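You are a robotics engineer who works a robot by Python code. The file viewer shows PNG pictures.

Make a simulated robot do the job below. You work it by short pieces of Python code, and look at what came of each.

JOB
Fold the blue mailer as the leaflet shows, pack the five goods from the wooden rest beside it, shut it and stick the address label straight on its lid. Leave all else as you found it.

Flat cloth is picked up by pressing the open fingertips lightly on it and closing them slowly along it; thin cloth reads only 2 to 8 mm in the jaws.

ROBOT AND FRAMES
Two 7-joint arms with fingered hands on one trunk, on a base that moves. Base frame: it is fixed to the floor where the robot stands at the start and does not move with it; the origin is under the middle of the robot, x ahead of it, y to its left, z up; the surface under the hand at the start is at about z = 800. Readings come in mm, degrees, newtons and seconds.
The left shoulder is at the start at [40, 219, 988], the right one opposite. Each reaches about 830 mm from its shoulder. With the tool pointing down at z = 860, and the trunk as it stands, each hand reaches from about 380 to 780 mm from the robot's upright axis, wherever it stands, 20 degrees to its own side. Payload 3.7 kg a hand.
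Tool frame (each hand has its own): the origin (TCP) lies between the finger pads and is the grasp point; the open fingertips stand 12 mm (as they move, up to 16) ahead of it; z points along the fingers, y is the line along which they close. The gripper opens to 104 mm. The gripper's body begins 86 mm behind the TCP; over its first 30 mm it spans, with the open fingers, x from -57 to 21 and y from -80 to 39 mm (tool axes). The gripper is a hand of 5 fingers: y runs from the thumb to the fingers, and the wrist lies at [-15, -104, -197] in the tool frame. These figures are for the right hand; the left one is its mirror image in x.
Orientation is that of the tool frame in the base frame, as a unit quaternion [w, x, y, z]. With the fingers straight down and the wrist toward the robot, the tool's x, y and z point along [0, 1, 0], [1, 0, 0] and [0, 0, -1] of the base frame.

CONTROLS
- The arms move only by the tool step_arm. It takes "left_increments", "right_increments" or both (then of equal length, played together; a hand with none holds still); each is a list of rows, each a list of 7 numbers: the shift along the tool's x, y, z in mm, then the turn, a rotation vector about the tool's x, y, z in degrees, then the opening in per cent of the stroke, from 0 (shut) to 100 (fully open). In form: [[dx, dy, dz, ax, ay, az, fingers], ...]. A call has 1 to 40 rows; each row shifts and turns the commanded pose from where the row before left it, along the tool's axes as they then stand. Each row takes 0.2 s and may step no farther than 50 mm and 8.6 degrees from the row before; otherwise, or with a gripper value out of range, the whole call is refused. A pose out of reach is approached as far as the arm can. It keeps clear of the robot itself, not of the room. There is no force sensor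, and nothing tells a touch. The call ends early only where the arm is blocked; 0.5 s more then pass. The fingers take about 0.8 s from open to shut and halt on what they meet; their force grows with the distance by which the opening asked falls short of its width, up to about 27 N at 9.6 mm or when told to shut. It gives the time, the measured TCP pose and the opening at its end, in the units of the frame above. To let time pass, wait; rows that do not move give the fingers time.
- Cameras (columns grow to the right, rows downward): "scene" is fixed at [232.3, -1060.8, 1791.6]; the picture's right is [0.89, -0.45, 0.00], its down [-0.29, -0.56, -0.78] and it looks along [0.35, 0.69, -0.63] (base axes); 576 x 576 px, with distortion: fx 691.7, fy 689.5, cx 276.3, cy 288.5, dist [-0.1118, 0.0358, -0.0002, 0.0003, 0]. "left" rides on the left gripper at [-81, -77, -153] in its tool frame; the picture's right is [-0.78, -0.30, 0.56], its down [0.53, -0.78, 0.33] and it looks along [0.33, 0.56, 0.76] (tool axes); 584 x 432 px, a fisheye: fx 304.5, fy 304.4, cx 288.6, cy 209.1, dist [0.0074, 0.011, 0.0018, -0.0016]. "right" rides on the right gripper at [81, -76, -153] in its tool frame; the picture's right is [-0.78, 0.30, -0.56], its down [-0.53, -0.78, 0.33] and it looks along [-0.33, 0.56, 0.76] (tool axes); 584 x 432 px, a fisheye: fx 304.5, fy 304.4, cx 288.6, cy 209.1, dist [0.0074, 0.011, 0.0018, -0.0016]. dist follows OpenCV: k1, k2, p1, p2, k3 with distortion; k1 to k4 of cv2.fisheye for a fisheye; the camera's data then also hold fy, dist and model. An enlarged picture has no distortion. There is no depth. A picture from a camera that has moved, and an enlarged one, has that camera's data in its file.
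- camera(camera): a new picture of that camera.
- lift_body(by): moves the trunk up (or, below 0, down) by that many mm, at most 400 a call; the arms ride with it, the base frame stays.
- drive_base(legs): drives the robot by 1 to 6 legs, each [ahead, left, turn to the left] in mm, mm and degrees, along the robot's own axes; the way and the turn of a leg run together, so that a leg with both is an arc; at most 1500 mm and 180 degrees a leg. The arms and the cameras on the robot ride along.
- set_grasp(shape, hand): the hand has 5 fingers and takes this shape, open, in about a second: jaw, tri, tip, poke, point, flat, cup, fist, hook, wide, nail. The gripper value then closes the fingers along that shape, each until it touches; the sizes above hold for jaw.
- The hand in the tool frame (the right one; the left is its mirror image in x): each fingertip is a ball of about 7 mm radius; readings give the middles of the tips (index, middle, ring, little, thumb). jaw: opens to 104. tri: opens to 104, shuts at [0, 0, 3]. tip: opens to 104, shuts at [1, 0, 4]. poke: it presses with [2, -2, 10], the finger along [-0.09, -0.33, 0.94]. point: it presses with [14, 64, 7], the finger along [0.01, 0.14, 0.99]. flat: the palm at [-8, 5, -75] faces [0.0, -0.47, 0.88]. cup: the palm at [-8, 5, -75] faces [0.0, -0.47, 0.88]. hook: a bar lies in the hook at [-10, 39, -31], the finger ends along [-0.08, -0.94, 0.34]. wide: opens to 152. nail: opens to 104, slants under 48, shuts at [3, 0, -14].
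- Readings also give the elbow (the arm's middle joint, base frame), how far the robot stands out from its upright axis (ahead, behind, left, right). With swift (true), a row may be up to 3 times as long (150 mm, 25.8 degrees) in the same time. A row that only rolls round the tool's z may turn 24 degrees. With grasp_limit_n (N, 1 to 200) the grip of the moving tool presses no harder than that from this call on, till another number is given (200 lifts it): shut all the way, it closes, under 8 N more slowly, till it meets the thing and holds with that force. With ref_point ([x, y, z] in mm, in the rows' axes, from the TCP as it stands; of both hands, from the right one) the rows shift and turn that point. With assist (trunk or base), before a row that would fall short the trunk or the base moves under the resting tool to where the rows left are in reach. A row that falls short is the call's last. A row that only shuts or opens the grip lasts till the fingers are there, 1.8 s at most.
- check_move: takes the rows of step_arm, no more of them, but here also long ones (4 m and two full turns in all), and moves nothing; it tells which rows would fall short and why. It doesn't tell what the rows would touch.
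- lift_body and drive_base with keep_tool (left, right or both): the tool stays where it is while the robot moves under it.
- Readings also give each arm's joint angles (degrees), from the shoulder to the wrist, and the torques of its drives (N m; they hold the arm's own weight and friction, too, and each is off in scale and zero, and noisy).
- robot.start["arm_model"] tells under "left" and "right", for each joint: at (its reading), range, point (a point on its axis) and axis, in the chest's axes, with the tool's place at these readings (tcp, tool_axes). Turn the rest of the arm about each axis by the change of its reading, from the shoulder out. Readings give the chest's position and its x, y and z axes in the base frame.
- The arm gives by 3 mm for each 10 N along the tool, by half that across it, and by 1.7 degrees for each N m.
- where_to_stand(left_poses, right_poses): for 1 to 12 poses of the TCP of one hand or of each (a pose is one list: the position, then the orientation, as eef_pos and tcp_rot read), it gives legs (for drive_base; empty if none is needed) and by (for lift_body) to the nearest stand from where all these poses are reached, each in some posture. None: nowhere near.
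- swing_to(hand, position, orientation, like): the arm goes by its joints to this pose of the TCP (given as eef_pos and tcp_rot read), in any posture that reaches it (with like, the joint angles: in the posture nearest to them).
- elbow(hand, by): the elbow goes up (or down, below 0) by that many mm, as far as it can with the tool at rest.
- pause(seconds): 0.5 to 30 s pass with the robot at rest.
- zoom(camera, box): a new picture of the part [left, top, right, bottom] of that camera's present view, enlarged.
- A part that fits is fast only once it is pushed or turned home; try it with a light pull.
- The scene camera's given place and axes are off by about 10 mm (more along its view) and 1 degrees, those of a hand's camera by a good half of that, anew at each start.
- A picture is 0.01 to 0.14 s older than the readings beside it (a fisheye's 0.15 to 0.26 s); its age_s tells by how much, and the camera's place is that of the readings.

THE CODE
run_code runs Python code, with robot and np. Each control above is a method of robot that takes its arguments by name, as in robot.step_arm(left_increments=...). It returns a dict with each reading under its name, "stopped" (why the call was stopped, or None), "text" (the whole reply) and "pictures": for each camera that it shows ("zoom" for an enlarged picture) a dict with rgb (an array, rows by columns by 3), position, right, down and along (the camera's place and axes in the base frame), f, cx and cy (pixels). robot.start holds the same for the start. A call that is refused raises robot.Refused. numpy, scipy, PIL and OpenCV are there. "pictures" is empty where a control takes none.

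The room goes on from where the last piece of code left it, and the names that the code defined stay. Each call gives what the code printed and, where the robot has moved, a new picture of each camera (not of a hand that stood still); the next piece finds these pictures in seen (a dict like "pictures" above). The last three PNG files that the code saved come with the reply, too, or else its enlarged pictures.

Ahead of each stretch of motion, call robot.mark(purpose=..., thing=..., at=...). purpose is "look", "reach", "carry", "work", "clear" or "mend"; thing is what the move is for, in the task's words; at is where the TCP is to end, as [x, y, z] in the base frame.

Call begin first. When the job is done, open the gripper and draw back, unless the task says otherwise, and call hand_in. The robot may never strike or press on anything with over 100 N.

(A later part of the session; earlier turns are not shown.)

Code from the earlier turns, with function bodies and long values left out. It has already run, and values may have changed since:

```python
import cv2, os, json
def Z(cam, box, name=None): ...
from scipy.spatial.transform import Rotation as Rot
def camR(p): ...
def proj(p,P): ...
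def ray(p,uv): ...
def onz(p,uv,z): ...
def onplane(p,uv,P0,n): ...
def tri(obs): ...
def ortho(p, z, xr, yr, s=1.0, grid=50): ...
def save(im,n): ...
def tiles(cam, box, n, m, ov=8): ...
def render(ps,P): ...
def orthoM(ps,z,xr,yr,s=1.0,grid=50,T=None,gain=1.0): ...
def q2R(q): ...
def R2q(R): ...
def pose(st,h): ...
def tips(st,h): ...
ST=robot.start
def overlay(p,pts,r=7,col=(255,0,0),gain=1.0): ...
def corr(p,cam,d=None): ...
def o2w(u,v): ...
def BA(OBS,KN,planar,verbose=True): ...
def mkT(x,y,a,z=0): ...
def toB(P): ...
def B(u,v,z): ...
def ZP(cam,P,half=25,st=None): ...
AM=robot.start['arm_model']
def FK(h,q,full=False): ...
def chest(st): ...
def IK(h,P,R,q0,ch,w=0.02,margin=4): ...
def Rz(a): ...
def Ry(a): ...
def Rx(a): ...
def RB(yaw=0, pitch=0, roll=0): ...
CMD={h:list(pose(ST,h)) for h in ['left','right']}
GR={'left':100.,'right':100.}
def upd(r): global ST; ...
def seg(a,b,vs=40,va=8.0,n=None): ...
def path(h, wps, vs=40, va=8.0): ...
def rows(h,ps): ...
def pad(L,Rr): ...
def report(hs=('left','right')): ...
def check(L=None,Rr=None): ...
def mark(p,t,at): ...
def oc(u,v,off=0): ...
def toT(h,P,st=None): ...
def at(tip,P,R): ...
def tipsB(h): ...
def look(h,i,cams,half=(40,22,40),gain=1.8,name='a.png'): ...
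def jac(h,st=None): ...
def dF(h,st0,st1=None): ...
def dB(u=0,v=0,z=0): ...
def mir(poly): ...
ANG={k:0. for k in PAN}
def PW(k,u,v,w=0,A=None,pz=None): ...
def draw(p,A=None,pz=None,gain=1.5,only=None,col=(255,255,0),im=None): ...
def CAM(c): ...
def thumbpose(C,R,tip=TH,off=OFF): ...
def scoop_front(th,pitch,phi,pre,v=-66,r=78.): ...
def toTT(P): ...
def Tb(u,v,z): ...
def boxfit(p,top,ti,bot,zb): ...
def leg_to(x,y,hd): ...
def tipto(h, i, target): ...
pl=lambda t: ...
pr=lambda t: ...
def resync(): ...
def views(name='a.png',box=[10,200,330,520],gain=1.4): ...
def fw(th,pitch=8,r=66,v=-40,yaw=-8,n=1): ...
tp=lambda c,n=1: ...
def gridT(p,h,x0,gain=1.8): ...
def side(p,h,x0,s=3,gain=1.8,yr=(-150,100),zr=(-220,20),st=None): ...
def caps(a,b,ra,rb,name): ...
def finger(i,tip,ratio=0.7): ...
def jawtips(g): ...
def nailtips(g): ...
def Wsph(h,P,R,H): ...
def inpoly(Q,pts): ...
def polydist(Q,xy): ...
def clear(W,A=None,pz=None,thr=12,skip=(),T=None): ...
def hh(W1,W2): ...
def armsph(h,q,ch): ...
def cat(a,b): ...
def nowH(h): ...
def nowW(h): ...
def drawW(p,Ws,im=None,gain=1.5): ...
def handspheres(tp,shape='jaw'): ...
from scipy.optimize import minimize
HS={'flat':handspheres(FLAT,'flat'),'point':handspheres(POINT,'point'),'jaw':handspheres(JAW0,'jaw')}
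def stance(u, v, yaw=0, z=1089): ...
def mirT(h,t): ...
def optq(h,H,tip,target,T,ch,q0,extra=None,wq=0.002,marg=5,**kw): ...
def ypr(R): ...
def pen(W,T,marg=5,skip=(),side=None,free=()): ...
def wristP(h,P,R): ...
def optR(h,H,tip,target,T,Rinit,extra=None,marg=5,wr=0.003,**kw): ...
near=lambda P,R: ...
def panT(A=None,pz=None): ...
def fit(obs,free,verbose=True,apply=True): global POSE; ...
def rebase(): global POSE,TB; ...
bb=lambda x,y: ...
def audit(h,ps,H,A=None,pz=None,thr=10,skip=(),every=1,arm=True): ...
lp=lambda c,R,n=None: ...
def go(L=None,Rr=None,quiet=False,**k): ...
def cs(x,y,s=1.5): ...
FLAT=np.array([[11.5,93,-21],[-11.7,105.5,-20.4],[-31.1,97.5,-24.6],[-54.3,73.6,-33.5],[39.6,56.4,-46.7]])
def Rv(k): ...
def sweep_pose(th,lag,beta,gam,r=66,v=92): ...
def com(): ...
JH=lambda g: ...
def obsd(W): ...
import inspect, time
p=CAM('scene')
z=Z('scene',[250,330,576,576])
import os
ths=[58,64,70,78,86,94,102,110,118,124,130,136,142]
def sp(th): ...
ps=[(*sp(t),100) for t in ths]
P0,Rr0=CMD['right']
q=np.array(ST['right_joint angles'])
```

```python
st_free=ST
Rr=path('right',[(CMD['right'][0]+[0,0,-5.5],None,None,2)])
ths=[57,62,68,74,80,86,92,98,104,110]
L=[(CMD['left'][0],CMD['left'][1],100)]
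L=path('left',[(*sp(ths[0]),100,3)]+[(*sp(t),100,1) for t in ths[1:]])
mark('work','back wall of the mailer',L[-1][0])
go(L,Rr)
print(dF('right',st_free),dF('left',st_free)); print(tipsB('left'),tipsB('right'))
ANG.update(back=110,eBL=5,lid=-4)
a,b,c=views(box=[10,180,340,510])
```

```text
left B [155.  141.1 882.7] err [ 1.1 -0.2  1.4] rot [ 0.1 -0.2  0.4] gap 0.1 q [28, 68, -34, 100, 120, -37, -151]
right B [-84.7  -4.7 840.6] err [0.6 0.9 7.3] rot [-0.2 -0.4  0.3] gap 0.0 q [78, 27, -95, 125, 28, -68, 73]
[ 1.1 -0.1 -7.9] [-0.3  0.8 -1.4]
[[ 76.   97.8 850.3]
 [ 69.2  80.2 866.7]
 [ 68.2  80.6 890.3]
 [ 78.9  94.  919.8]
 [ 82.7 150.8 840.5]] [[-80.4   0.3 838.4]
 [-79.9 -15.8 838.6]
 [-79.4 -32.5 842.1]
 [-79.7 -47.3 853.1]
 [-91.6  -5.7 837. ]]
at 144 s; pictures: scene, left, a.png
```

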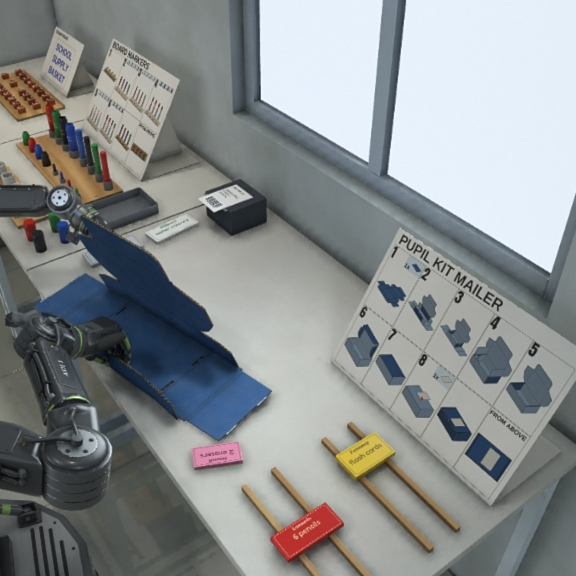

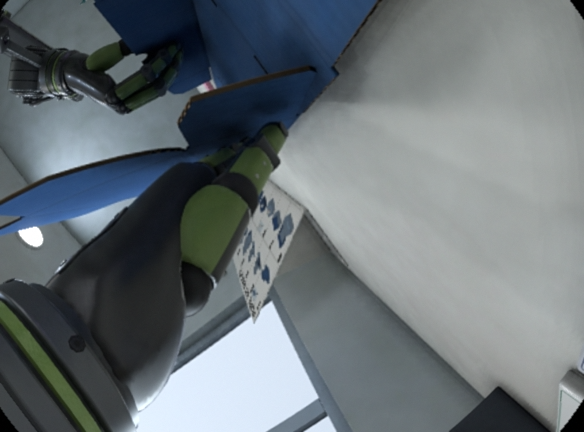

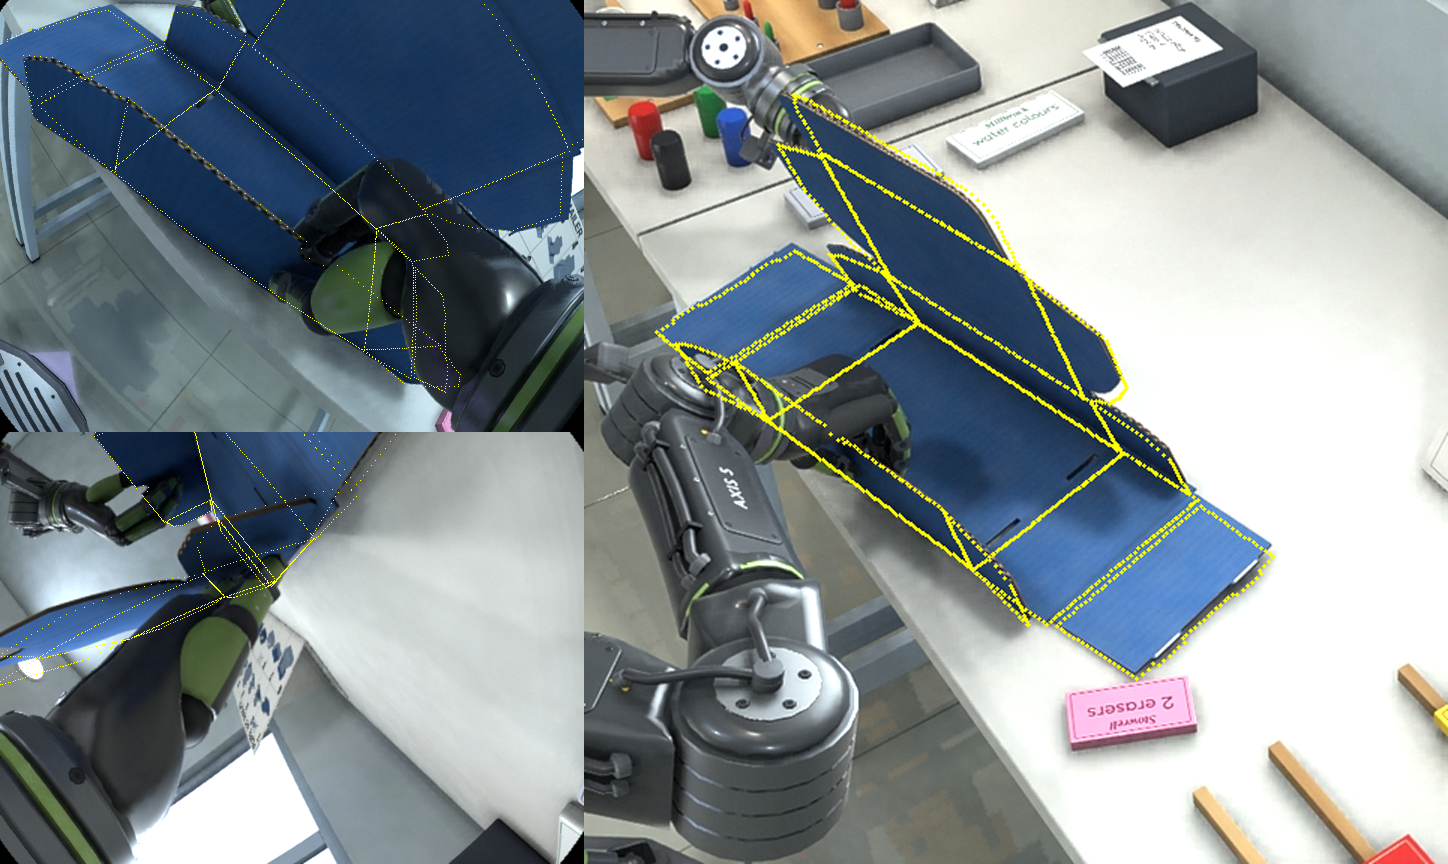

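```python
lab_s2=corr(Z('scene',[185,170,281,266]),'scene'); goods_s2=corr(Z('scene',[70,190,206,326]),'scene')
L=[(*sp(t),100) for t in (116,122,127,132,136,139)]
mark('work','back wall of the mailer',L[-1][0])
go(L)
print(dF('right',st_free),dF('left',st_free)); print(tipsB('left'),tipsB('right'))
ANG.update(back=141,eBL=22,lid=-6)
a,b,c=views(box=[0,200,320,520])
```

```text
left B [115.2 142.3 899.2] err [1.4 1.1 4. ] rot [-0.4 -0.5  0.5] gap 0.1 q [12, 74, -27, 115, 114, -17, -163]
[ 2.5  1.6 -8.3] [-9.1 10.2 -1.2]
[[ 48.7  99.1 840.1]
 [ 35.2  83.7 854.4]
 [ 31.2  81.6 876.9]
 [ 29.8  95.  907.6]
 [ 62.4 152.6 835. ]] [[-80.4   0.4 838.5]
 [-80.  -15.7 838.7]
 [-79.5 -32.3 842.3]
 [-79.7 -47.2 853.3]
 [-91.7  -5.5 837.1]]
at 145 s; pictures: scene, left, a.png
```

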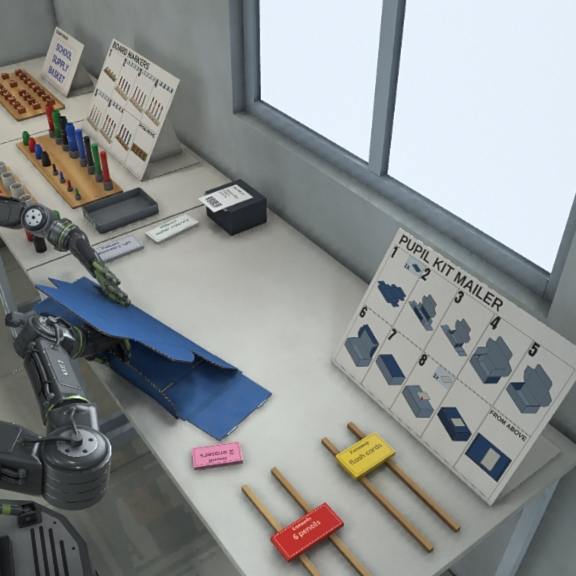

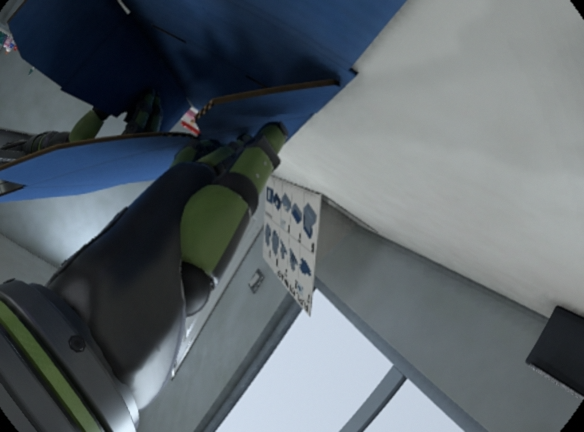

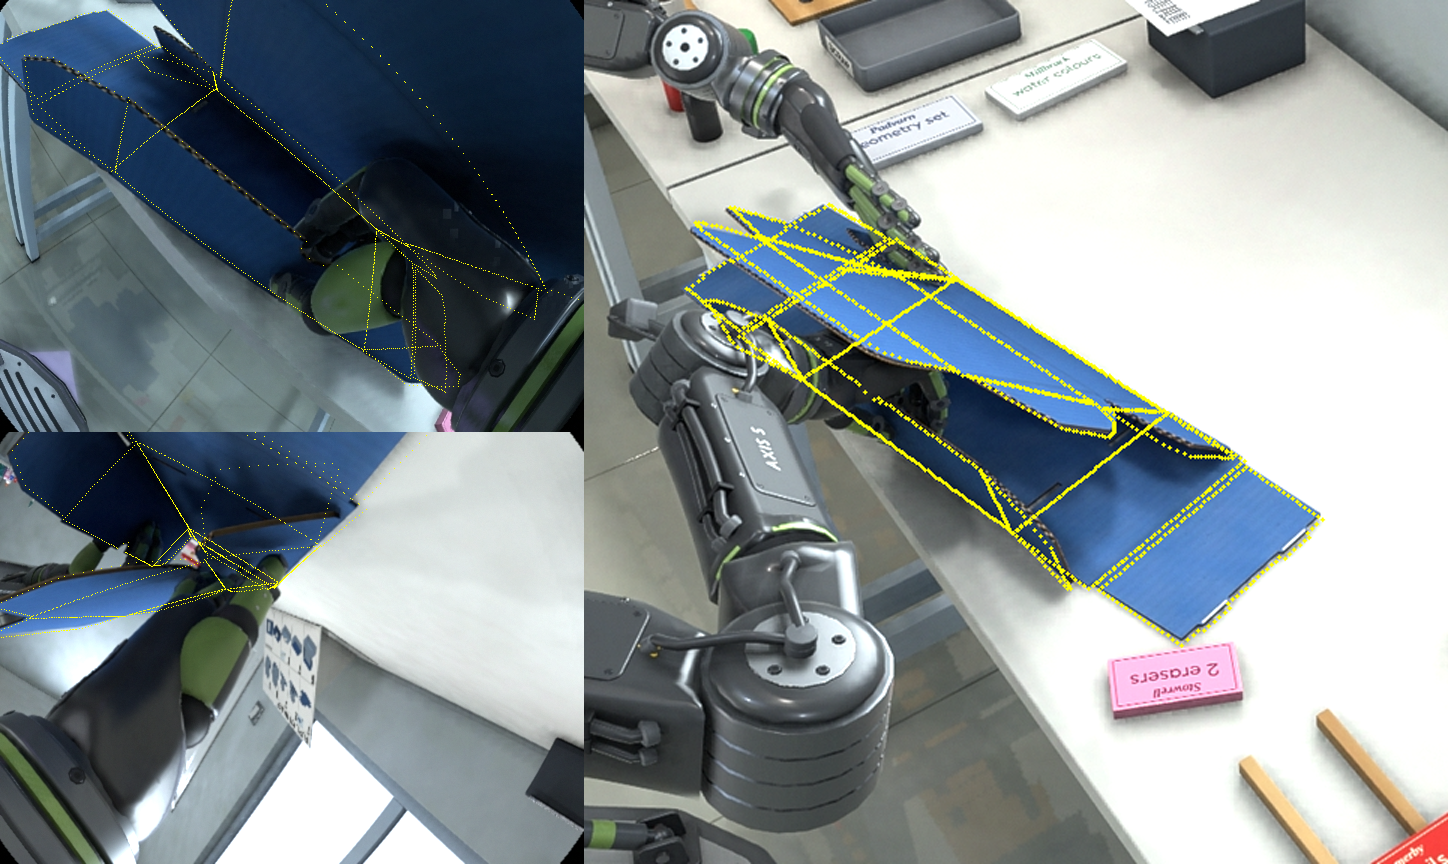

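```python
for s in ('point','flat'):
    c_,r_,n_=HS[s]; print(s,[(str(n),np.round(c).astype(int).tolist(),int(r)) for c,r,n in zip(c_,r_,n_) if not n[-1].isdigit() or n[-1] in '03'][:40])
print(AM['left']['range'])
print(toB(chest(ST)[0]), toB(ST['left_elbow']), toB(ST['right_elbow']))
```

```text
point [('index3', [13, 57, -14], 8), ('index3', [13, 58, -11], 7), ('index3', [13, 60, -7], 7), ('index3', [13, 61, -4], 7), ('indexT', [14, 63, 0], 7), ('middle3', [-9, 7, -34], 8), ('middle3', [-9, 4, -37], 7), ('middle3', [-9, 1, -40], 7), ('middle3', [-9, -1, -44], 7), ('middleT', [-9, -4, -47], 7), ('ring3', [-25, -1, -39], 8), ('ring3', [-25, -2, -43], 7), ('ring3', [-25, -4, -47], 7), ('ring3', [-25, -5, -51], 7), ('ringT', [-25, -7, -55], 7), ('little3', [-35, -4, -48], 8), ('little3', [-35, -5, -51], 7), ('little3', [-35, -6, -55], 7), ('little3', [-36, -7, -58], 7), ('littleT', [-36, -8, -62], 7), ('thumb0', [2, -28, -98], 15), ('thumb0', [2, -32, -88], 17), ('thumb0', [3, -37, -78], 19), ('thumb0', [3, -37, -78], 19), ('thumb0', [3, -39, -72], 16), ('thumb0', [3, -42, -65], 14), ('thumb0', [4, -45, -58], 11), ('thumbT', [5, -5, -28], 7), ('palm', [8, 19, -86], 15), ('palm', [7, 12, -90], 15), ('palm', [6, 6, -94], 15), ('palm', [5, 0, -98], 16), ('palm', [4, -7, -102], 16), ('palm', [3, -14, -106], 16), ('palm', [2, -20, -110], 17), ('palm', [2, -20, -110], 17), ('palm', [1, -29, -115], 17), ('palm', [-1, -37, -119], 18), ('palm', [-3, -46, -124], 19), ('palm', [-10, 19, -86], 15)]
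flat [('index3', [11, 81, -31], 8), ('index3', [11, 84, -29], 7), ('index3', [11, 87, -26], 7), ('index3', [11, 90, -24], 7), ('indexT', [12, 93, -21], 7), ('middle3', [-12, 91, -32], 8), ('middle3', [-12, 94, -30], 7), ('middle3', [-12, 97, -28], 7), ('middle3', [-12, 100, -25], 7), ('middle3', [-12, 103, -23], 7), ('middleT', [-12, 106, -20], 7), ('ring3', [-31, 84, -36], 8), ('ring3', [-31, 86, -34], 7), ('ring3', [-31, 89, -31], 7), ('ring3', [-31, 92, -29], 7), ('ring3', [-31, 95, -27], 7), ('ringT', [-31, 98, -25], 7), ('little3', [-53, 65, -45], 8), ('little3', [-53, 67, -42], 7), ('little3', [-53, 69, -39], 7), ('little3', [-54, 71, -36], 7), ('littleT', [-54, 74, -34], 7), ('thumb0', [2, -28, -98], 15), ('thumb0', [5, -22, -94], 16), ('thumb0', [8, -17, -89], 17), ('thumb0', [12, -11, -85], 19), ('thumb0', [12, -11, -85], 19), ('thumb0', [14, -7, -82], 17), ('thumb0', [16, -3, -78], 15), ('thumb0', [19, 2, -75], 13), ('thumb0', [21, 6, -72], 11), ('thumbT', [40, 56, -47], 7), ('palm', [8, 19, -86], 15), ('palm', [7, 12, -90], 15), ('palm', [6, 6, -94], 15), ('palm', [5, 0, -98], 16), ('palm', [4, -7, -102], 16), ('palm', [3, -14, -106], 16), ('palm', [2, -20, -110], 17), ('palm', [2, -20, -110], 17)]
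[[-66.0, 170.0], [-23.0, 147.0], [-147.0, 147.0], [2.0, 144.0], [-164.0, 164.0], [-115.0, 115.0], [-172.0, 172.0]]
[-463.5  161.6 1093.6] [-140.5  573.8 1002.2] [-349.1 -302.  1029.2]
at 145 s; pictures: none, as the robot has not moved
```

```python
WR=nowW('right')
def hhpen(W1,W2,marg=15):
    d=np.linalg.norm(W1[0][:,None]-W2[0],axis=-1)-W1[1][:,None]-W2[1]
    return (np.maximum(0,marg-d.min(1))**2).sum()
def ear_target(k,e,A,r=35,d=58,w=-8.2):
    su=1 if k[1]=='B' else -1; sv=1 if k[2]=='L' else -1
    A=dict(A); A[k]=e
    return PW(k,su*(79.5+r),sv*(120.5+d),w,A),A
def best_const(h,H,tip,free,k,es,A0,inits,other,**kw):
    t=mirT(h,tip); data=[]
    for e in es:
        tg,A=ear_target(k,e,A0,**kw); data.append((tg,panT(A)))
    res=[]
    for y in inits:
        def cost(x):
            R=RB(*x); tot=0
            for tg,T in data:
                W=Wsph(h,tg-R@t,R,H); tot+=pen(W,T,6,free=free)+hhpen(W,other)
            return tot+0.002*((x-y)@(x-y))
        s=minimize(cost,np.array(y,float),method='Nelder-Mead',options={'initial_simplex':np.array(y)+np.r_[np.zeros((1,3)),np.eye(3)*15],'xatol':1,'fatol':0.1,'maxfev':150})
        R=RB(*s.x); q=np.array(ST[h+'_joint angles']); es_=[]
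        for tg,T in data: q,e=IK(h,tg-R@t,R,q,chest(ST)); es_.append(round(e))
        res.append((round(s.fun,1),np.round(s.x).tolist(),es_,np.round(q).astype(int).tolist()))
    return res
A0=dict(ANG,back=72,lid=-6,eBL=12,front=80)
PT=np.array([14,63.5,0.])
for nm,H,tip,free in (('flat',HS['flat'],FLAT[1],('middleT','middle3')),('point',HS['point'],PT,('indexT','index3'))):
    for k,es in (('eBL',(15,45,80,115,150)),('eFL',(0,40,80,115,150))):
        A1=dict(A0,eBL=74) if k=='eFL' else A0
        print(nm,k)
        for r in best_const('left',H,tip,free,k,es,A1,[(-90,10,0),(-110,10,20),(-70,0,0),(-90,-10,0)],WR): print('  ',r)
```

```text
flat eBL
   (np.float64(375.0), [-57.0, 10.0, -41.0], [0, 0, 0, 0, 0], [31, 78, -54, 116, 118, -27, -7])
   (np.float64(293.2), [-121.0, -4.0, 54.0], [0, 0, 0, 0, 0], [22, 73, -37, 112, 88, -25, -89])
   (np.float64(373.4), [-57.0, 10.0, -41.0], [0, 0, 0, 0, 0], [32, 78, -55, 116, 119, -26, -7])
   (np.float64(375.8), [-57.0, 10.0, -41.0], [0, 0, 0, 0, 0], [31, 78, -54, 116, 117, -26, -6])
flat eFL
   (np.float64(954.7), [-110.0, 23.0, 36.0], [2, 9, 0, 0, 0], [17, 76, -45, 114, 138, -25, -122])
   (np.float64(951.6), [-110.0, 22.0, 36.0], [2, 8, 0, 0, 0], [18, 76, -46, 114, 138, -25, -123])
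   (np.float64(957.7), [-110.0, 22.0, 36.0], [1, 8, 0, 0, 0], [18, 76, -46, 114, 138, -25, -122])
   (np.float64(956.4), [-110.0, 22.0, 36.0], [1, 8, 0, 0, 0], [18, 76, -46, 114, 138, -25, -122])
point eBL
   (np.float64(10.0), [-71.0, 20.0, -43.0], [0, 0, 0, 0, 0], [33, 67, -50, 95, 137, -41, -33])
   (np.float64(212.6), [-112.0, 23.0, 57.0], [0, 0, 0, 0, 0], [22, 64, -33, 100, 131, -35, -133])
   (np.float64(9.8), [-71.0, 20.0, -43.0], [0, 0, 0, 0, 0], [34, 67, -50, 95, 137, -42, -34])
   (np.float64(11.6), [-71.0, 20.0, -43.0], [0, 0, 0, 0, 0], [34, 67, -50, 95, 137, -42, -33])
point eFL
   (np.float64(35.1), [-86.0, 41.0, 45.0], [0, 0, 0, 0, 0], [-3, 74, -34, 125, 40, 10, -32])
   (np.float64(31.5), [-84.0, 49.0, 58.0], [0, 0, 0, 0, 0], [2, 73, -40, 119, 31, 21, -37])
   (np.float64(35.1), [-56.0, 38.0, -25.0], [0, 0, 0, 0, 0], [4, 73, -55, 134, 122, 29, -48])
   (np.float64(39.9), [-83.0, 39.0, 36.0], [0, 0, 0, 0, 0], [-10, 71, -26, 127, 54, 4, -39])
at 145 s; pictures: none, as the robot has not moved
```

```python
def rvd(Ra,Rb): return np.degrees(Rot.from_matrix(Ra@Rb.T).as_rotvec())
def seqopt(h,H,tip,knots,Rs,other=None,marg=6,free=(),ws=0.02,passes=3,R_start=None,R_end=None,ikw=0.0):
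    # knots: (target,T); Rs: initial orientations
    t=mirT(h,tip); Rs=list(Rs); n=len(knots); sh=None
    def kc(i,R):
        tg,T=knots[i][:2]; Hh=knots[i][2] if len(knots[i])>2 else H
        W=Wsph(h,tg-R@t,R,Hh); c=pen(W,T,marg,free=free)
        if other is not None: c+=hhpen(W,other)
        return c
    for p in range(passes):
        for i in (range(n) if p%2==0 else range(n-1,-1,-1)):
            nb=[Rs[j] for j in (i-1,i+1) if 0<=j<n]
            if i==0 and R_start is not None: nb.append(R_start)
            if i==n-1 and R_end is not None: nb.append(R_end)
            def cost(x):
                R=Rot.from_rotvec(np.radians(x)).as_matrix()@Rs[i]
                return kc(i,R)+ws*sum((rvd(R,N)**2).sum() for N in nb)
            s=minimize(cost,np.zeros(3),method='Nelder-Mead',options={'initial_simplex':np.r_[np.zeros((1,3)),np.eye(3)*10],'xatol':0.7,'fatol':0.1,'maxfev':110})
            Rs[i]=Rot.from_rotvec(np.radians(s.x)).as_matrix()@Rs[i]
    return [(knots[i][0]-Rs[i]@t,Rs[i],100) for i in range(n)],[round(float(kc(i,Rs[i])),1) for i in range(n)]
t0=time.time()
esB=[0,25,50,75,100,125,150]
KB=[];AB=[]
for e in esB:
    tg,A=ear_target('eBL',e,dict(A0,back=np.interp(e,[0,25,60,150],[72,80,78,64])),r=36,d=56); 
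    if e==0: A['eBL']=12
    KB.append((tg,panT(A))); AB.append(A)
print(ypr(sp(72)[1]))
for init in ([RB(-110,22,25)]*7,[RB(-71,20,-43)]*7,[RB(-110+e*0.3,22,0) for e in esB]):
    ps,cs_=seqopt('left',HS['point'],PT,KB,init,WR,free=('indexT','index3'),R_start=sp(72)[1],ws=0.01,passes=4)
    print(cs_,[ypr(p[1]) for p in ps],round(time.time()-t0))
```

```text
[-125, 14, 47]
[0.0, 0.2, 0.0, 0.0, 0.0, 0.0, 0.0] [[-122, 18, 38], [-120, 25, 32], [-116, 23, 29], [-113, 22, 28], [-111, 20, 28], [-110, 17, 29], [-108, 15, 31]] 6
[0.0, 0.0, 0.0, 0.0, 0.0, 0.0, 0.0] [[-108, 26, 25], [-97, 30, 0], [-88, 28, -16], [-82, 26, -27], [-78, 24, -33], [-75, 23, -36], [-73, 22, -38]] 12
[0.0, 0.2, 0.0, 0.0, 0.0, 0.0, 0.0] [[-115, 23, 33], [-110, 28, 19], [-101, 28, 11], [-93, 26, 6], [-86, 25, 4], [-81, 24, 3], [-78, 24, 2]] 18
at 145 s; pictures: none, as the robot has not moved
```

```python
psB,cs_=seqopt('left',HS['point'],PT,KB,[RB(-110+e*0.15,22,15) for e in esB],WR,free=('indexT','index3'),R_start=sp(72)[1],ws=0.01,passes=4,marg=10)
print(cs_,[ypr(p[1]) for p in psB])
audit('left',psB,HS['point'],AB,thr=12)
esF=[-18,5,30,55,80,105,128,150]
KF=[];AF=[]
for e in esF:
    tg,A=ear_target('eFL',e,dict(A0,eBL=74,front=79),r=40,d=56)
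    if e<0: A['eFL']=-8
    KF.append((tg,panT(A))); AF.append(A)
for init in ([RB(-70,25,0)]*8,[RB(-95,25,20)]*8):
    psF,cs_=seqopt('left',HS['point'],PT,KF,init,WR,free=('indexT','index3'),R_start=psB[-1][1],ws=0.01,passes=4,marg=10)
    print(cs_,[ypr(p[1]) for p in psF],[hh(Wsph('left',p[0],p[1],HS['point']),WR)[0] for p in psF])
    audit('left',psF,HS['point'],AF,thr=12)
```

```text
[0.0, 1.7, 0.0, 0.0, 0.0, 0.0, 0.0] [[-122, 21, 31], [-124, 32, 16], [-115, 29, 15], [-106, 26, 16], [-99, 25, 17], [-93, 23, 19], [-88, 22, 22]]
0 ik 0 [41, 59, -38, 67, 130, -78, -122] []
1 ik 0 [47, 52, -42, 54, 132, -94, -115] [('eBL', 'indexT', 0.9)]
2 ik 0 [35, 63, -39, 76, 137, -74, -106] [('eBL', 'indexT', 0.8)]
3 ik 0 [29, 71, -39, 92, 137, -55, -99] [('eBL', 'indexT', 0.6)]
4 ik 0 [28, 75, -41, 103, 132, -40, -90] [('eBL', 'indexT', 0.5)]
5 ik 0 [32, 75, -46, 108, 118, -30, -74] [('eBL', 'indexT', 0.3)]
6 ik 0 [36, 72, -50, 111, 97, -25, -54] [('eBL', 'indexT', 0.0), ('fL', 'little1', 10.0)]
[0.0, 1.3, 0.0, 0.0, 0.0, 0.0, 0.0, 0.6] [[-70, 30, 25], [-52, 40, 26], [-58, 35, 17], [-64, 31, 10], [-69, 29, 4], [-74, 27, -1], [-80, 27, -7], [-86, 28, -13]] [159.6, 161.9, 157.0, 144.9, 126.9, 104.6, 82.5, 63.1]
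0 ik 22 [6, 98, -76, 140, 89, 41, -65] [('eFL', 'indexT', 9.4)]
1 ik 18 [11, 87, -90, 140, 95, 64, -80] [('eFL', 'indexT', 0.1)]
2 ik 15 [25, 96, -90, 140, 101, 44, -64] [('eFL', 'indexT', 0.3)]
3 ik 1 [31, 98, -82, 140, 114, 27, -62] [('eFL', 'indexT', 0.6)]
4 ik 0 [35, 95, -77, 135, 119, 12, -58] [('eFL', 'indexT', 0.7)]
5 ik 0 [38, 90, -73, 130, 141, 1, -74] [('eFL', 'indexT', 0.8)]
6 ik 0 [44, 85, -76, 125, 136, -9, -64] [('eFL', 'indexT', 0.8)]
7 ik 0 [44, 79, -73, 119, 142, -19, -67] [('eFL', 'indexT', 0.7), ('eBL', 'little1', 10.0)]
[0.0, 1.5, 0.0, 0.0, 0.0, 0.0, 0.0, 2.9] [[-75, 28, 31], [-60, 37, 40], [-70, 33, 35], [-79, 30, 29], [-86, 28, 25], [-91, 27, 21], [-94, 28, 17], [-99, 27, 11]] [159.6, 161.8, 156.9, 144.9, 126.8, 104.5, 82.4, 63.0]
0 ik 24 [9, 100, -76, 140, 88, 38, -69] [('eFL', 'indexT', 9.3)]
1 ik 19 [15, 91, -91, 140, 93, 59, -89] [('eFL', 'indexT', -0.0)]
2 ik 6 [25, 99, -85, 140, 97, 37, -76] [('eFL', 'indexT', 0.2)]
3 ik 0 [29, 99, -76, 135, 88, 19, -56] [('eFL', 'indexT', 0.4)]
4 ik 0 [8, 96, -46, 129, 50, 10, -10] [('eFL', 'indexT', 0.6)]
5 ik 0 [29, 88, -58, 125, -26, 11, 68] [('eFL', 'indexT', 0.8)]
6 ik 0 [38, 83, -65, 122, -42, 15, 87] [('eFL', 'indexT', 0.9), ('eBL', 'little1', 10.1)]
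7 ik 0 [43, 78, -67, 118, -47, 24, 97] [('eFL', 'indexT', 0.9), ('eBL', 'little2', 9.9)]
at 145 s; pictures: none, as the robot has not moved
```

```python
def shoulder(h,ch=None):
    cp,cR=ch or chest(ST); p,r,pts,axs=FK(h,np.array(ST[h+'_joint angles']),True); return pts[1]@cR.T+cp
print(toB(shoulder('left')),toB(shoulder('right')))
def wdist(h,P,R,sh=None): return np.linalg.norm(P+R@mirT(h,[-15,-104,-197])-(shoulder(h) if sh is None else sh))
print([round(wdist('left',p[0],p[1])) for p in psF])
def seqopt(h,H,tip,knots,Rs,other=None,marg=6,free=(),ws=0.02,passes=3,R_start=None,R_end=None,wr=(262,570),sh=None,skip=()):
    t=mirT(h,tip); Rs=list(Rs); n=len(knots); sh=shoulder(h) if sh is None else sh
    def kc(i,R):
        tg,T=knots[i][:2]; Hh=knots[i][2] if len(knots[i])>2 else H
        P=tg-R@t; W=Wsph(h,P,R,Hh); c=pen(W,T,marg,free=free,skip=skip)
        if other is not None: c+=hhpen(W,other)
        d=wdist(h,P,R,sh); return c+0.3*(max(0,wr[0]-d)**2+max(0,d-wr[1])**2)
    for p in range(passes):
        for i in (range(n) if p%2==0 else range(n-1,-1,-1)):
            nb=[Rs[j] for j in (i-1,i+1) if 0<=j<n]
            if i==0 and R_start is not None: nb.append(R_start)
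            if i==n-1 and R_end is not None: nb.append(R_end)
            def cost(x):
                R=Rot.from_rotvec(np.radians(x)).as_matrix()@Rs[i]
                return kc(i,R)+ws*sum((rvd(R,N)**2).sum() for N in nb)
            s=minimize(cost,np.zeros(3),method='Nelder-Mead',options={'initial_simplex':np.r_[np.zeros((1,3)),np.eye(3)*10],'xatol':0.7,'fatol':0.1,'maxfev':110})
            Rs[i]=Rot.from_rotvec(np.radians(s.x)).as_matrix()@Rs[i]
    return [(knots[i][0]-Rs[i]@t,Rs[i],100) for i in range(n)],[round(float(kc(i,Rs[i])),1) for i in range(n)]
KF=[];AF=[]
for e in esF:
    tg,A=ear_target('eFL',e,dict(A0,eBL=74,front=79),r=46,d=56)
    if e<0: A['eFL']=-8
    KF.append((tg,panT(A))); AF.append(A)
for init in ([RB(-95,28,15)]*8,[RB(-100,40,30)]*8):
    psF,cs_=seqopt('left',HS['point'],PT,KF,init,WR,free=('indexT','index3'),R_start=psB[-1][1],ws=0.01,passes=4,marg=9)
    print(cs_,[ypr(p[1]) for p in psF],[round(wdist('left',p[0],p[1])) for p in psF])
    audit('left',psF,HS['point'],AF,thr=12)
```

```text
[-322.4  332.4 1094.2] [-537.5  -49.5 1094.3]
[213, 219, 239, 271, 300, 320, 332, 349]
[0.0, 1.3, 0.0, 0.0, 0.0, 0.0, 0.0, 0.1] [[-76, 39, 27], [-60, 47, 32], [-71, 40, 29], [-80, 36, 24], [-86, 33, 21], [-91, 31, 17], [-95, 30, 15], [-99, 32, 12]] [262, 263, 273, 296, 317, 333, 343, 357]
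0 ik 0 [-11, 100, -58, 137, 77, 44, -57] [('eFL', 'indexT', 9.3)]
1 ik 0 [-13, 92, -61, 137, 84, 57, -73] [('eFL', 'indexT', -0.1)]
2 ik 0 [-10, 100, -54, 135, 83, 44, -56] [('eFL', 'indexT', 0.1)]
3 ik 0 [-11, 102, -41, 130, 73, 31, -34] [('eFL', 'indexT', 0.3)]
4 ik 0 [-31, 106, -16, 125, 64, 28, -17] [('eFL', 'indexT', 0.6)]
5 ik 0 [-44, 115, -3, 122, 65, 31, -9] [('eFL', 'indexT', 0.7)]
6 ik 0 [-51, 121, 3, 119, 65, 33, -5] [('eFL', 'indexT', 0.8), ('eBL', 'little1', 9.0)]
7 ik 0 [-56, 127, 7, 116, 63, 38, 0] [('eFL', 'indexT', 0.9), ('eBL', 'little2', 9.9)]
[0.0, 1.2, 0.0, 0.0, 0.0, 0.0, 0.0, 0.4] [[-78, 38, 30], [-62, 46, 38], [-73, 44, 38], [-82, 42, 35], [-90, 41, 33], [-94, 41, 32], [-98, 40, 31], [-101, 40, 29]] [262, 262, 293, 325, 350, 365, 371, 375]
0 ik 0 [-11, 101, -57, 137, 76, 43, -58] [('eFL', 'indexT', 9.3)]
1 ik 0 [-13, 93, -61, 137, 83, 57, -78] [('eFL', 'indexT', -0.1)]
2 ik 0 [-10, 98, -53, 130, 73, 46, -57] [('eFL', 'indexT', 0.0)]
3 ik 0 [-10, 96, -42, 123, 56, 37, -32] [('eFL', 'indexT', 0.3)]
4 ik 0 [-3, 89, -38, 118, 28, 29, -2] [('eFL', 'indexT', 0.5)]
5 ik 0 [12, 82, -45, 114, 6, 28, 21] [('eFL', 'indexT', 0.7)]
6 ik 0 [21, 78, -51, 113, -6, 28, 33] [('eFL', 'indexT', 0.8), ('eBL', 'little1', 9.0)]
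7 ik 0 [27, 75, -56, 112, -13, 29, 41] [('eFL', 'indexT', 0.9), ('eBL', 'little2', 8.9)]
at 145 s; pictures: none, as the robot has not moved
```

```python
Pst=psB[0][0]+dB(22,22,14); Rst=psB[0][1]
Arest=dict(ANG,back=72,lid=-6,eBL=13)
for nm,H in (('flat',HS['flat']),('point',HS['point']),('jaw0',JH(0)),('jaw60',JH(60))): print(nm,clear(Wsph('left',Pst,Rst,H),Arest,thr=25))
Lb=[(*sp(t),100) for t in (134,127,119,111,103,95,87,79,72)]
Lb2=seg(Lb[-1],(Pst,Rst,100),25,7)
audit('left',Lb2,HS['flat'],Arest,thr=15)
check(Lb+Lb2)
```

```text
flat [('eBL', 'indexT', 6.8), ('fL', 'ringT', 5.4), ('caps', 'cam', 20.8)]
point [('caps', 'cam', 20.8)]
jaw0 [('caps', 'cam', 20.8), ('table', 'thumbT', 21.7)]
jaw60 [('geometry', 'thumbT', 6.1), ('caps', 'cam', 20.8), ('table', 'thumbT', 12.4)]
0 ik 0 [42, 56, -38, 68, 126, -69, -130] [('back', 'middleT', -2.3), ('eBL', 'indexT', -0.8), ('lid', 'middle3', -1.0), ('fL', 'middle3', -0.2)]
1 ik 0 [43, 57, -38, 65, 128, -74, -128] [('back', 'middleT', 0.6), ('eBL', 'middleT', -1.5), ('lid', 'middleT', 8.1), ('fL', 'middleT', -2.0)]
2 ik 0 [45, 58, -39, 62, 129, -79, -126] [('eBL', 'indexT', 1.4), ('fL', 'middleT', 2.5), ('caps', 'cam', 13.5)]
3 ik 0 [47, 58, -39, 58, 129, -85, -124] [('eBL', 'indexT', 6.8), ('fL', 'ringT', 5.4)]
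every row is in reach
left fingertips at the last pose, as now bent (base frame): [[460.0, 184.0, 876.0], [476.0, 171.0, 892.0], [496.0, 176.0, 901.0], [518.0, 199.0, 913.0], [438.0, 233.0, 869.0]]
at 145 s; pictures: scene
```

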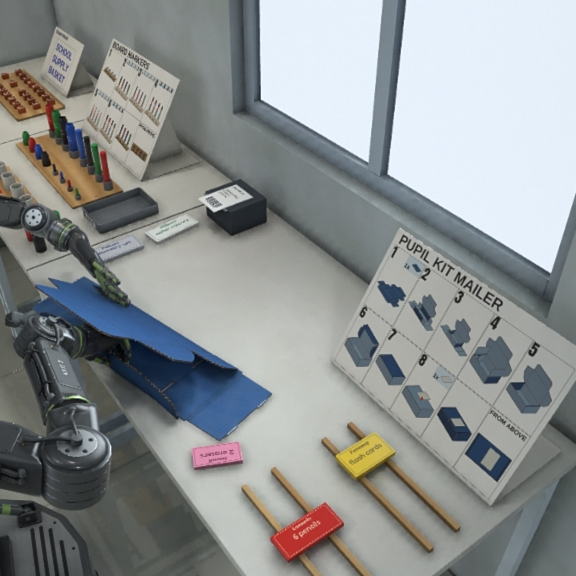

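```python
Rst=RB(-122,18,33); Pst=psB[0][0]+dB(42,12,24)
for nm,H in (('flat',HS['flat']),('point',HS['point']),('jaw0',JH(0)),('jaw60',JH(60))): print(nm,clear(Wsph('left',Pst,Rst,H),Arest,thr=25))
Lb=[(*sp(t),100) for t in (134,127,119,111,103,95,87,79,72,66)]
Lb2=seg(Lb[-1],(Pst,Rst,100),22,7)
audit('left',Lb[-2:]+Lb2,HS['flat'],Arest,thr=22)
```

```text
flat [('eBL', 'indexT', 19.8), ('fL', 'middleT', 5.6)]
point []
jaw0 []
jaw60 [('geometry', 'thumbT', 17.4), ('table', 'thumbT', 24.5)]
0 ik 0 [42, 55, -38, 70, 125, -64, -132] [('back', 'middleT', 0.5), ('eBL', 'index2', 3.4), ('lid', 'middle2', 3.3), ('fL', 'middle2', 3.8)]
1 ik 0 [43, 54, -40, 67, 125, -67, -129] [('back', 'indexT', 6.9), ('eBL', 'index3', 8.0), ('lid', 'middle2', 10.4), ('fL', 'middle2', 10.9)]
2 ik 0 [45, 55, -40, 65, 126, -70, -127] [('back', 'indexT', 6.9), ('eBL', 'indexT', 7.0), ('lid', 'middleT', 7.9), ('fL', 'middle3', 8.3)]
3 ik 0 [46, 56, -40, 63, 126, -74, -126] [('back', 'middleT', 8.8), ('eBL', 'middleT', 9.7), ('lid', 'middleT', 10.2), ('fL', 'middleT', 6.9)]
4 ik 0 [48, 57, -40, 61, 126, -78, -125] [('back', 'middleT', 20.8), ('eBL', 'indexT', 13.4), ('fL', 'middleT', 6.1)]
5 ik 0 [50, 57, -41, 58, 126, -82, -123] [('eBL', 'indexT', 19.8), ('fL', 'middleT', 5.6)]
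at 145 s; pictures: none, as the robot has not moved
```

```python
Pst=psB[0][0]+dB(50,14,17)
for nm,H in (('flat',HS['flat']),('point',HS['point']),('jaw60',JH(60))): print(nm,clear(Wsph('left',Pst,Rst,H),Arest,thr=25))
Lb2=seg(Lb[-1],(Pst,Rst,100),22,7)
mark('reach','left back ear of the mailer',Pst)
go(Lb+Lb2)
upd(robot.set_grasp(shape='point',hand='left')); GR['left']=100
print(tipsB('left')); report()
ANG.update(back=72,eBL=13,lid=-6)
a,b,c=views(box=[20,200,340,520])
```

```text
flat [('fL', 'middleT', 16.3)]
point []
jaw60 [('geometry', 'thumbT', 9.5), ('table', 'thumbT', 17.5)]
left B [198.7 228.2 840.4] err [-1.3  0.2  3.1] rot [-0.1 -0.2  0. ] gap 0.1 q [50, 56, -38, 55, 124, -84, -124]
[[150.3 187.6 847.5]
 [196.5 257.4 886.7]
 [208.9 254.6 894.9]
 [217.  252.5 906. ]
 [157.  221.6 858.2]]
left B [199.9 227.6 838.9] err [-0.1 -0.4  1.6] rot [-0.1 -0.   0.1] gap 0.1 q [51, 56, -40, 55, 125, -83, -125]
right B [-84.6  -4.6 840.7] err [0.7 0.9 7.4] rot [-0.1 -0.5  0.2] gap 0.0 q [78, 27, -95, 125, 28, -68, 73]
at 150 s; pictures: scene, left, a.png
```

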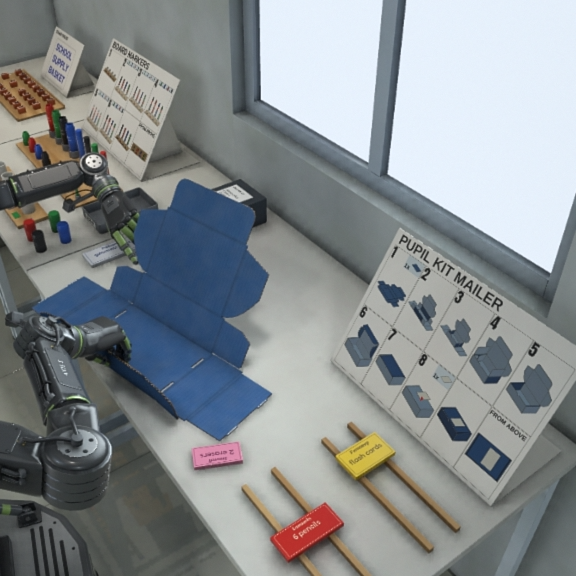

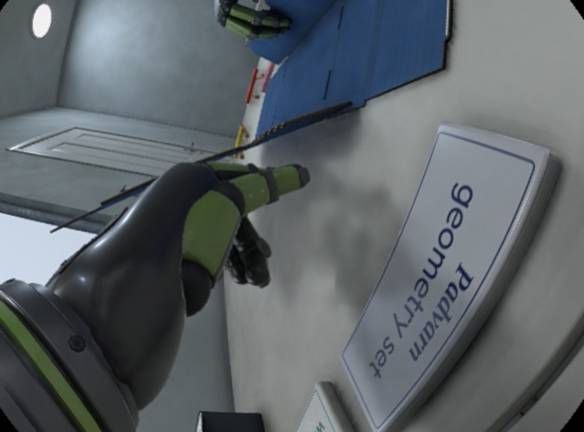

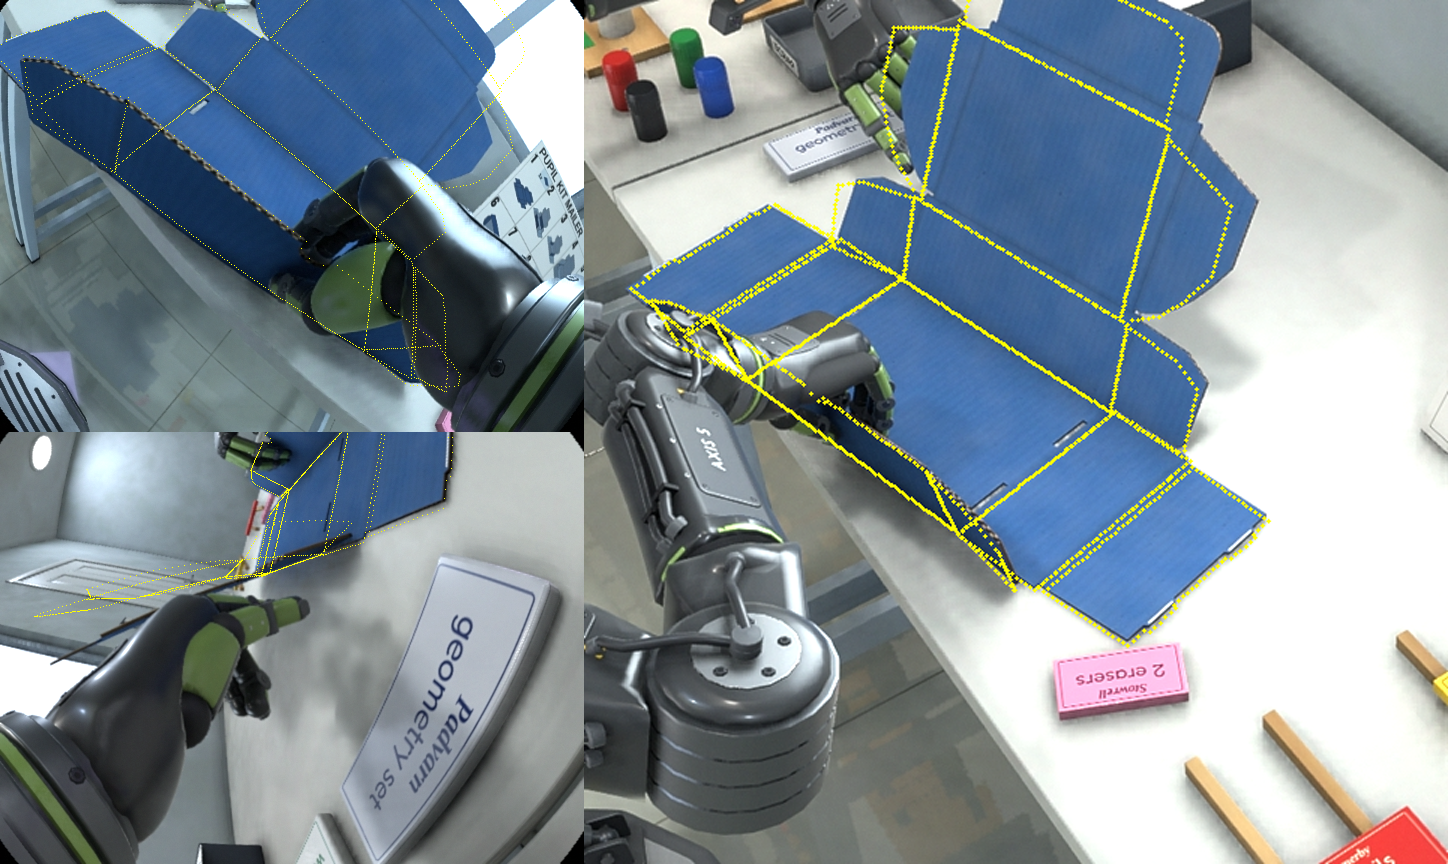

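```python
obs=[(c,cs(997,23),'lid',(313.7,113)),(c,cs(1199,124),'lid',(313.7,-113)),(c,cs(1257,201),'fR',(282.5,-182)),(c,cs(1209,382),'eBR',(140,-196)),(c,cs(856,178),'eBL',(140,196)),
(a,(195,8),'eBL',(140,196)),(a,(263,37),'back',(158,118)),(c,cs(1130,321),'back',(158,-118)),(c,cs(924,199),'back',(158,118))]
fit(obs,['back','lid','eBL','eBR'])
c=corr(Z('scene',[60,170,300,410]),'scene'); a=CAM('right')
save(np.hstack([cv2.resize(draw(c,gain=1.4),(864,864),interpolation=cv2.INTER_CUBIC),cv2.resize(draw(a,gain=1.4),(1168,864),interpolation=cv2.INTER_CUBIC)[:,:800]]),'a.png')
```

```text
{'back': 66.6, 'lid': -12.8, 'eBL': 1.2, 'eBR': -8.3} res [2.4 4.3 2.1 1.4 0.7 6.  4.8 0.9 2.8]
at 150 s; pictures: a.png
```

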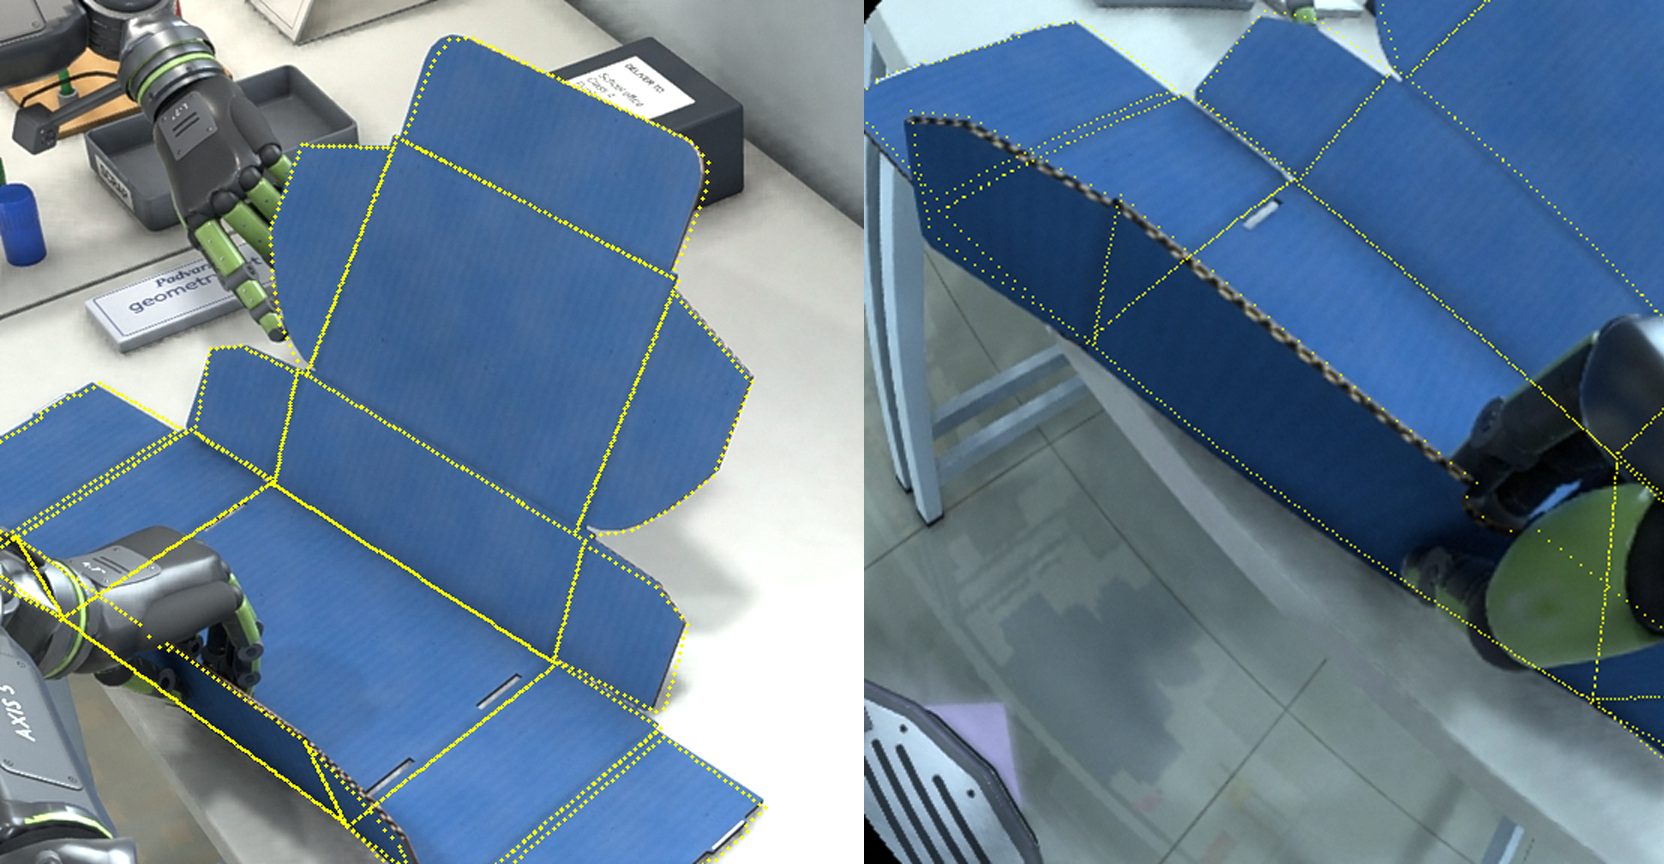

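```python
A0=dict(ANG,front=79)
esB=[-4,15,35,55,75,95,115,133,150]
KB=[];AB=[]
for e in esB:
    tg,A=ear_target('eBL',e,dict(A0,back=np.interp(e,[0,35,70,150],[67,73,72,60])),r=35,d=55)
    if e<1: A['eBL']=1
    KB.append((tg,panT(A))); AB.append(A)
psB,cs_=seqopt('left',HS['point'],PT,KB,[RB(-118+e*0.18,24,22) for e in esB],WR,free=('indexT','index3'),R_start=CMD['left'][1],ws=0.015,passes=4,marg=9)
print(cs_,[ypr(p[1]) for p in psB])
audit('left',psB,HS['point'],AB,thr=12)
L=path('left',[(p[0]+[0,0,-1.5],p[1],100) for p in psB],vs=16,va=7)
print(len(L)); check(L)
```

```text
[14.7, 9.9, 0.1, 0.0, 0.0, 0.0, 0.0, 0.0, 0.0] [[-110, 23, -10], [-111, 27, -14], [-112, 29, -3], [-109, 28, 6], [-105, 26, 12], [-102, 25, 17], [-99, 24, 19], [-96, 23, 21], [-94, 22, 22]]
0 ik 0 [53, 52, -49, 49, 127, -92, -87] [('eBL', 'indexT', 5.6), ('geometry', 'thumb1', 11.7)]
1 ik 0 [51, 52, -48, 50, 131, -94, -85] [('eBL', 'indexT', 0.9), ('geometry', 'thumb1', 11.9)]
2 ik 0 [42, 59, -44, 64, 135, -84, -91] [('eBL', 'indexT', 0.9)]
3 ik 0 [35, 66, -40, 80, 136, -70, -94] [('eBL', 'indexT', 0.8)]
4 ik 0 [30, 70, -39, 91, 136, -57, -95] [('eBL', 'indexT', 0.6)]
5 ik 0 [29, 73, -39, 99, 133, -47, -92] [('eBL', 'indexT', 0.5)]
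6 ik 0 [30, 72, -41, 103, 126, -40, -85] [('eBL', 'indexT', 0.3)]
7 ik 0 [33, 71, -44, 104, 119, -35, -79] [('eBL', 'indexT', 0.1)]
8 ik 0 [36, 70, -47, 105, 111, -32, -71] [('eBL', 'indexT', -0.0), ('fL', 'little1', 9.0)]
21
every row is in reach
left fingertips at the last pose, as now bent (base frame): [[478.0, 70.0, 847.0], [460.0, 155.0, 880.0], [472.0, 163.0, 886.0], [481.0, 169.0, 895.0], [458.0, 99.0, 858.0]]
at 150 s; pictures: scene
```

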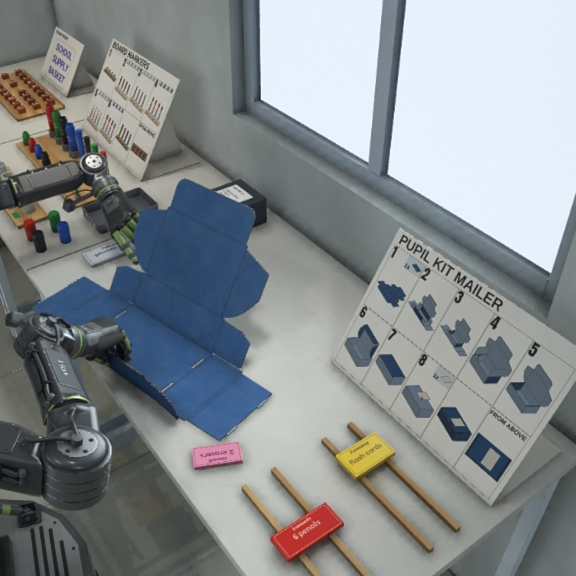

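```python
KB=[];AB=[]
for e in esB:
    tg,A=ear_target('eBL',e,dict(A0,back=np.interp(e,[0,35,70,150],[67,75,73,60])),r=np.interp(e,[15,75],[45,36]),d=np.interp(e,[15,55],[57,55]))
    if e<1: A['eBL']=1
    KB.append((tg,panT(A))); AB.append(A)
psB,cs_=seqopt('left',HS['point'],PT,KB,[RB(-118+e*0.15,21,25) for e in esB],WR,free=('indexT','index3'),R_start=CMD['left'][1],ws=0.05,passes=4,marg=7)
print(cs_,[ypr(p[1]) for p in psB])
L=path('left',[(p[0]+[0,0,-1.5],p[1],100) for p in psB],vs=20,va=7)
audit('left',psB,HS['point'],AB,thr=14)
print(len(L)); audit('left',L[:3],HS['point'],AB[0],thr=14)
```

```text
[11.8, 4.1, 0.0, 0.0, 0.0, 0.0, 0.0, 0.0, 0.0] [[-122, 28, 22], [-123, 32, 19], [-118, 29, 20], [-113, 26, 22], [-109, 24, 23], [-106, 23, 24], [-103, 22, 25], [-101, 21, 25], [-100, 21, 25]]
0 ik 0 [50, 52, -42, 49, 129, -92, -120] [('eBL', 'index2', 5.2), ('caps', 'cam', 9.8)]
1 ik 0 [49, 51, -42, 50, 132, -95, -118] [('eBL', 'indexT', 0.9), ('caps', 'cam', 10.2)]
2 ik 0 [39, 61, -39, 71, 136, -79, -112] [('eBL', 'indexT', 0.8)]
3 ik 0 [32, 68, -38, 85, 137, -65, -109] [('eBL', 'indexT', 0.7)]
4 ik 0 [28, 73, -38, 95, 136, -53, -104] [('eBL', 'indexT', 0.6)]
5 ik 0 [29, 74, -40, 101, 131, -45, -97] [('eBL', 'indexT', 0.4)]
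6 ik 0 [32, 72, -42, 103, 125, -41, -90] [('eBL', 'indexT', 0.3)]
7 ik 0 [35, 70, -45, 103, 119, -39, -84] [('eBL', 'indexT', 0.1)]
8 ik 0 [38, 68, -46, 101, 115, -38, -81] [('back', 'ring2', 12.6), ('eBL', 'indexT', -0.0), ('fL', 'little2', 7.1)]
13
0 ik 0 [51, 54, -41, 52, 127, -86, -123] []
1 ik 0 [50, 53, -42, 51, 128, -89, -122] [('caps', 'cam', 13.9)]
2 ik 0 [50, 52, -42, 49, 129, -92, -120] [('eBL', 'index2', 5.8), ('caps', 'cam', 8.5)]
at 150 s; pictures: none, as the robot has not moved
```

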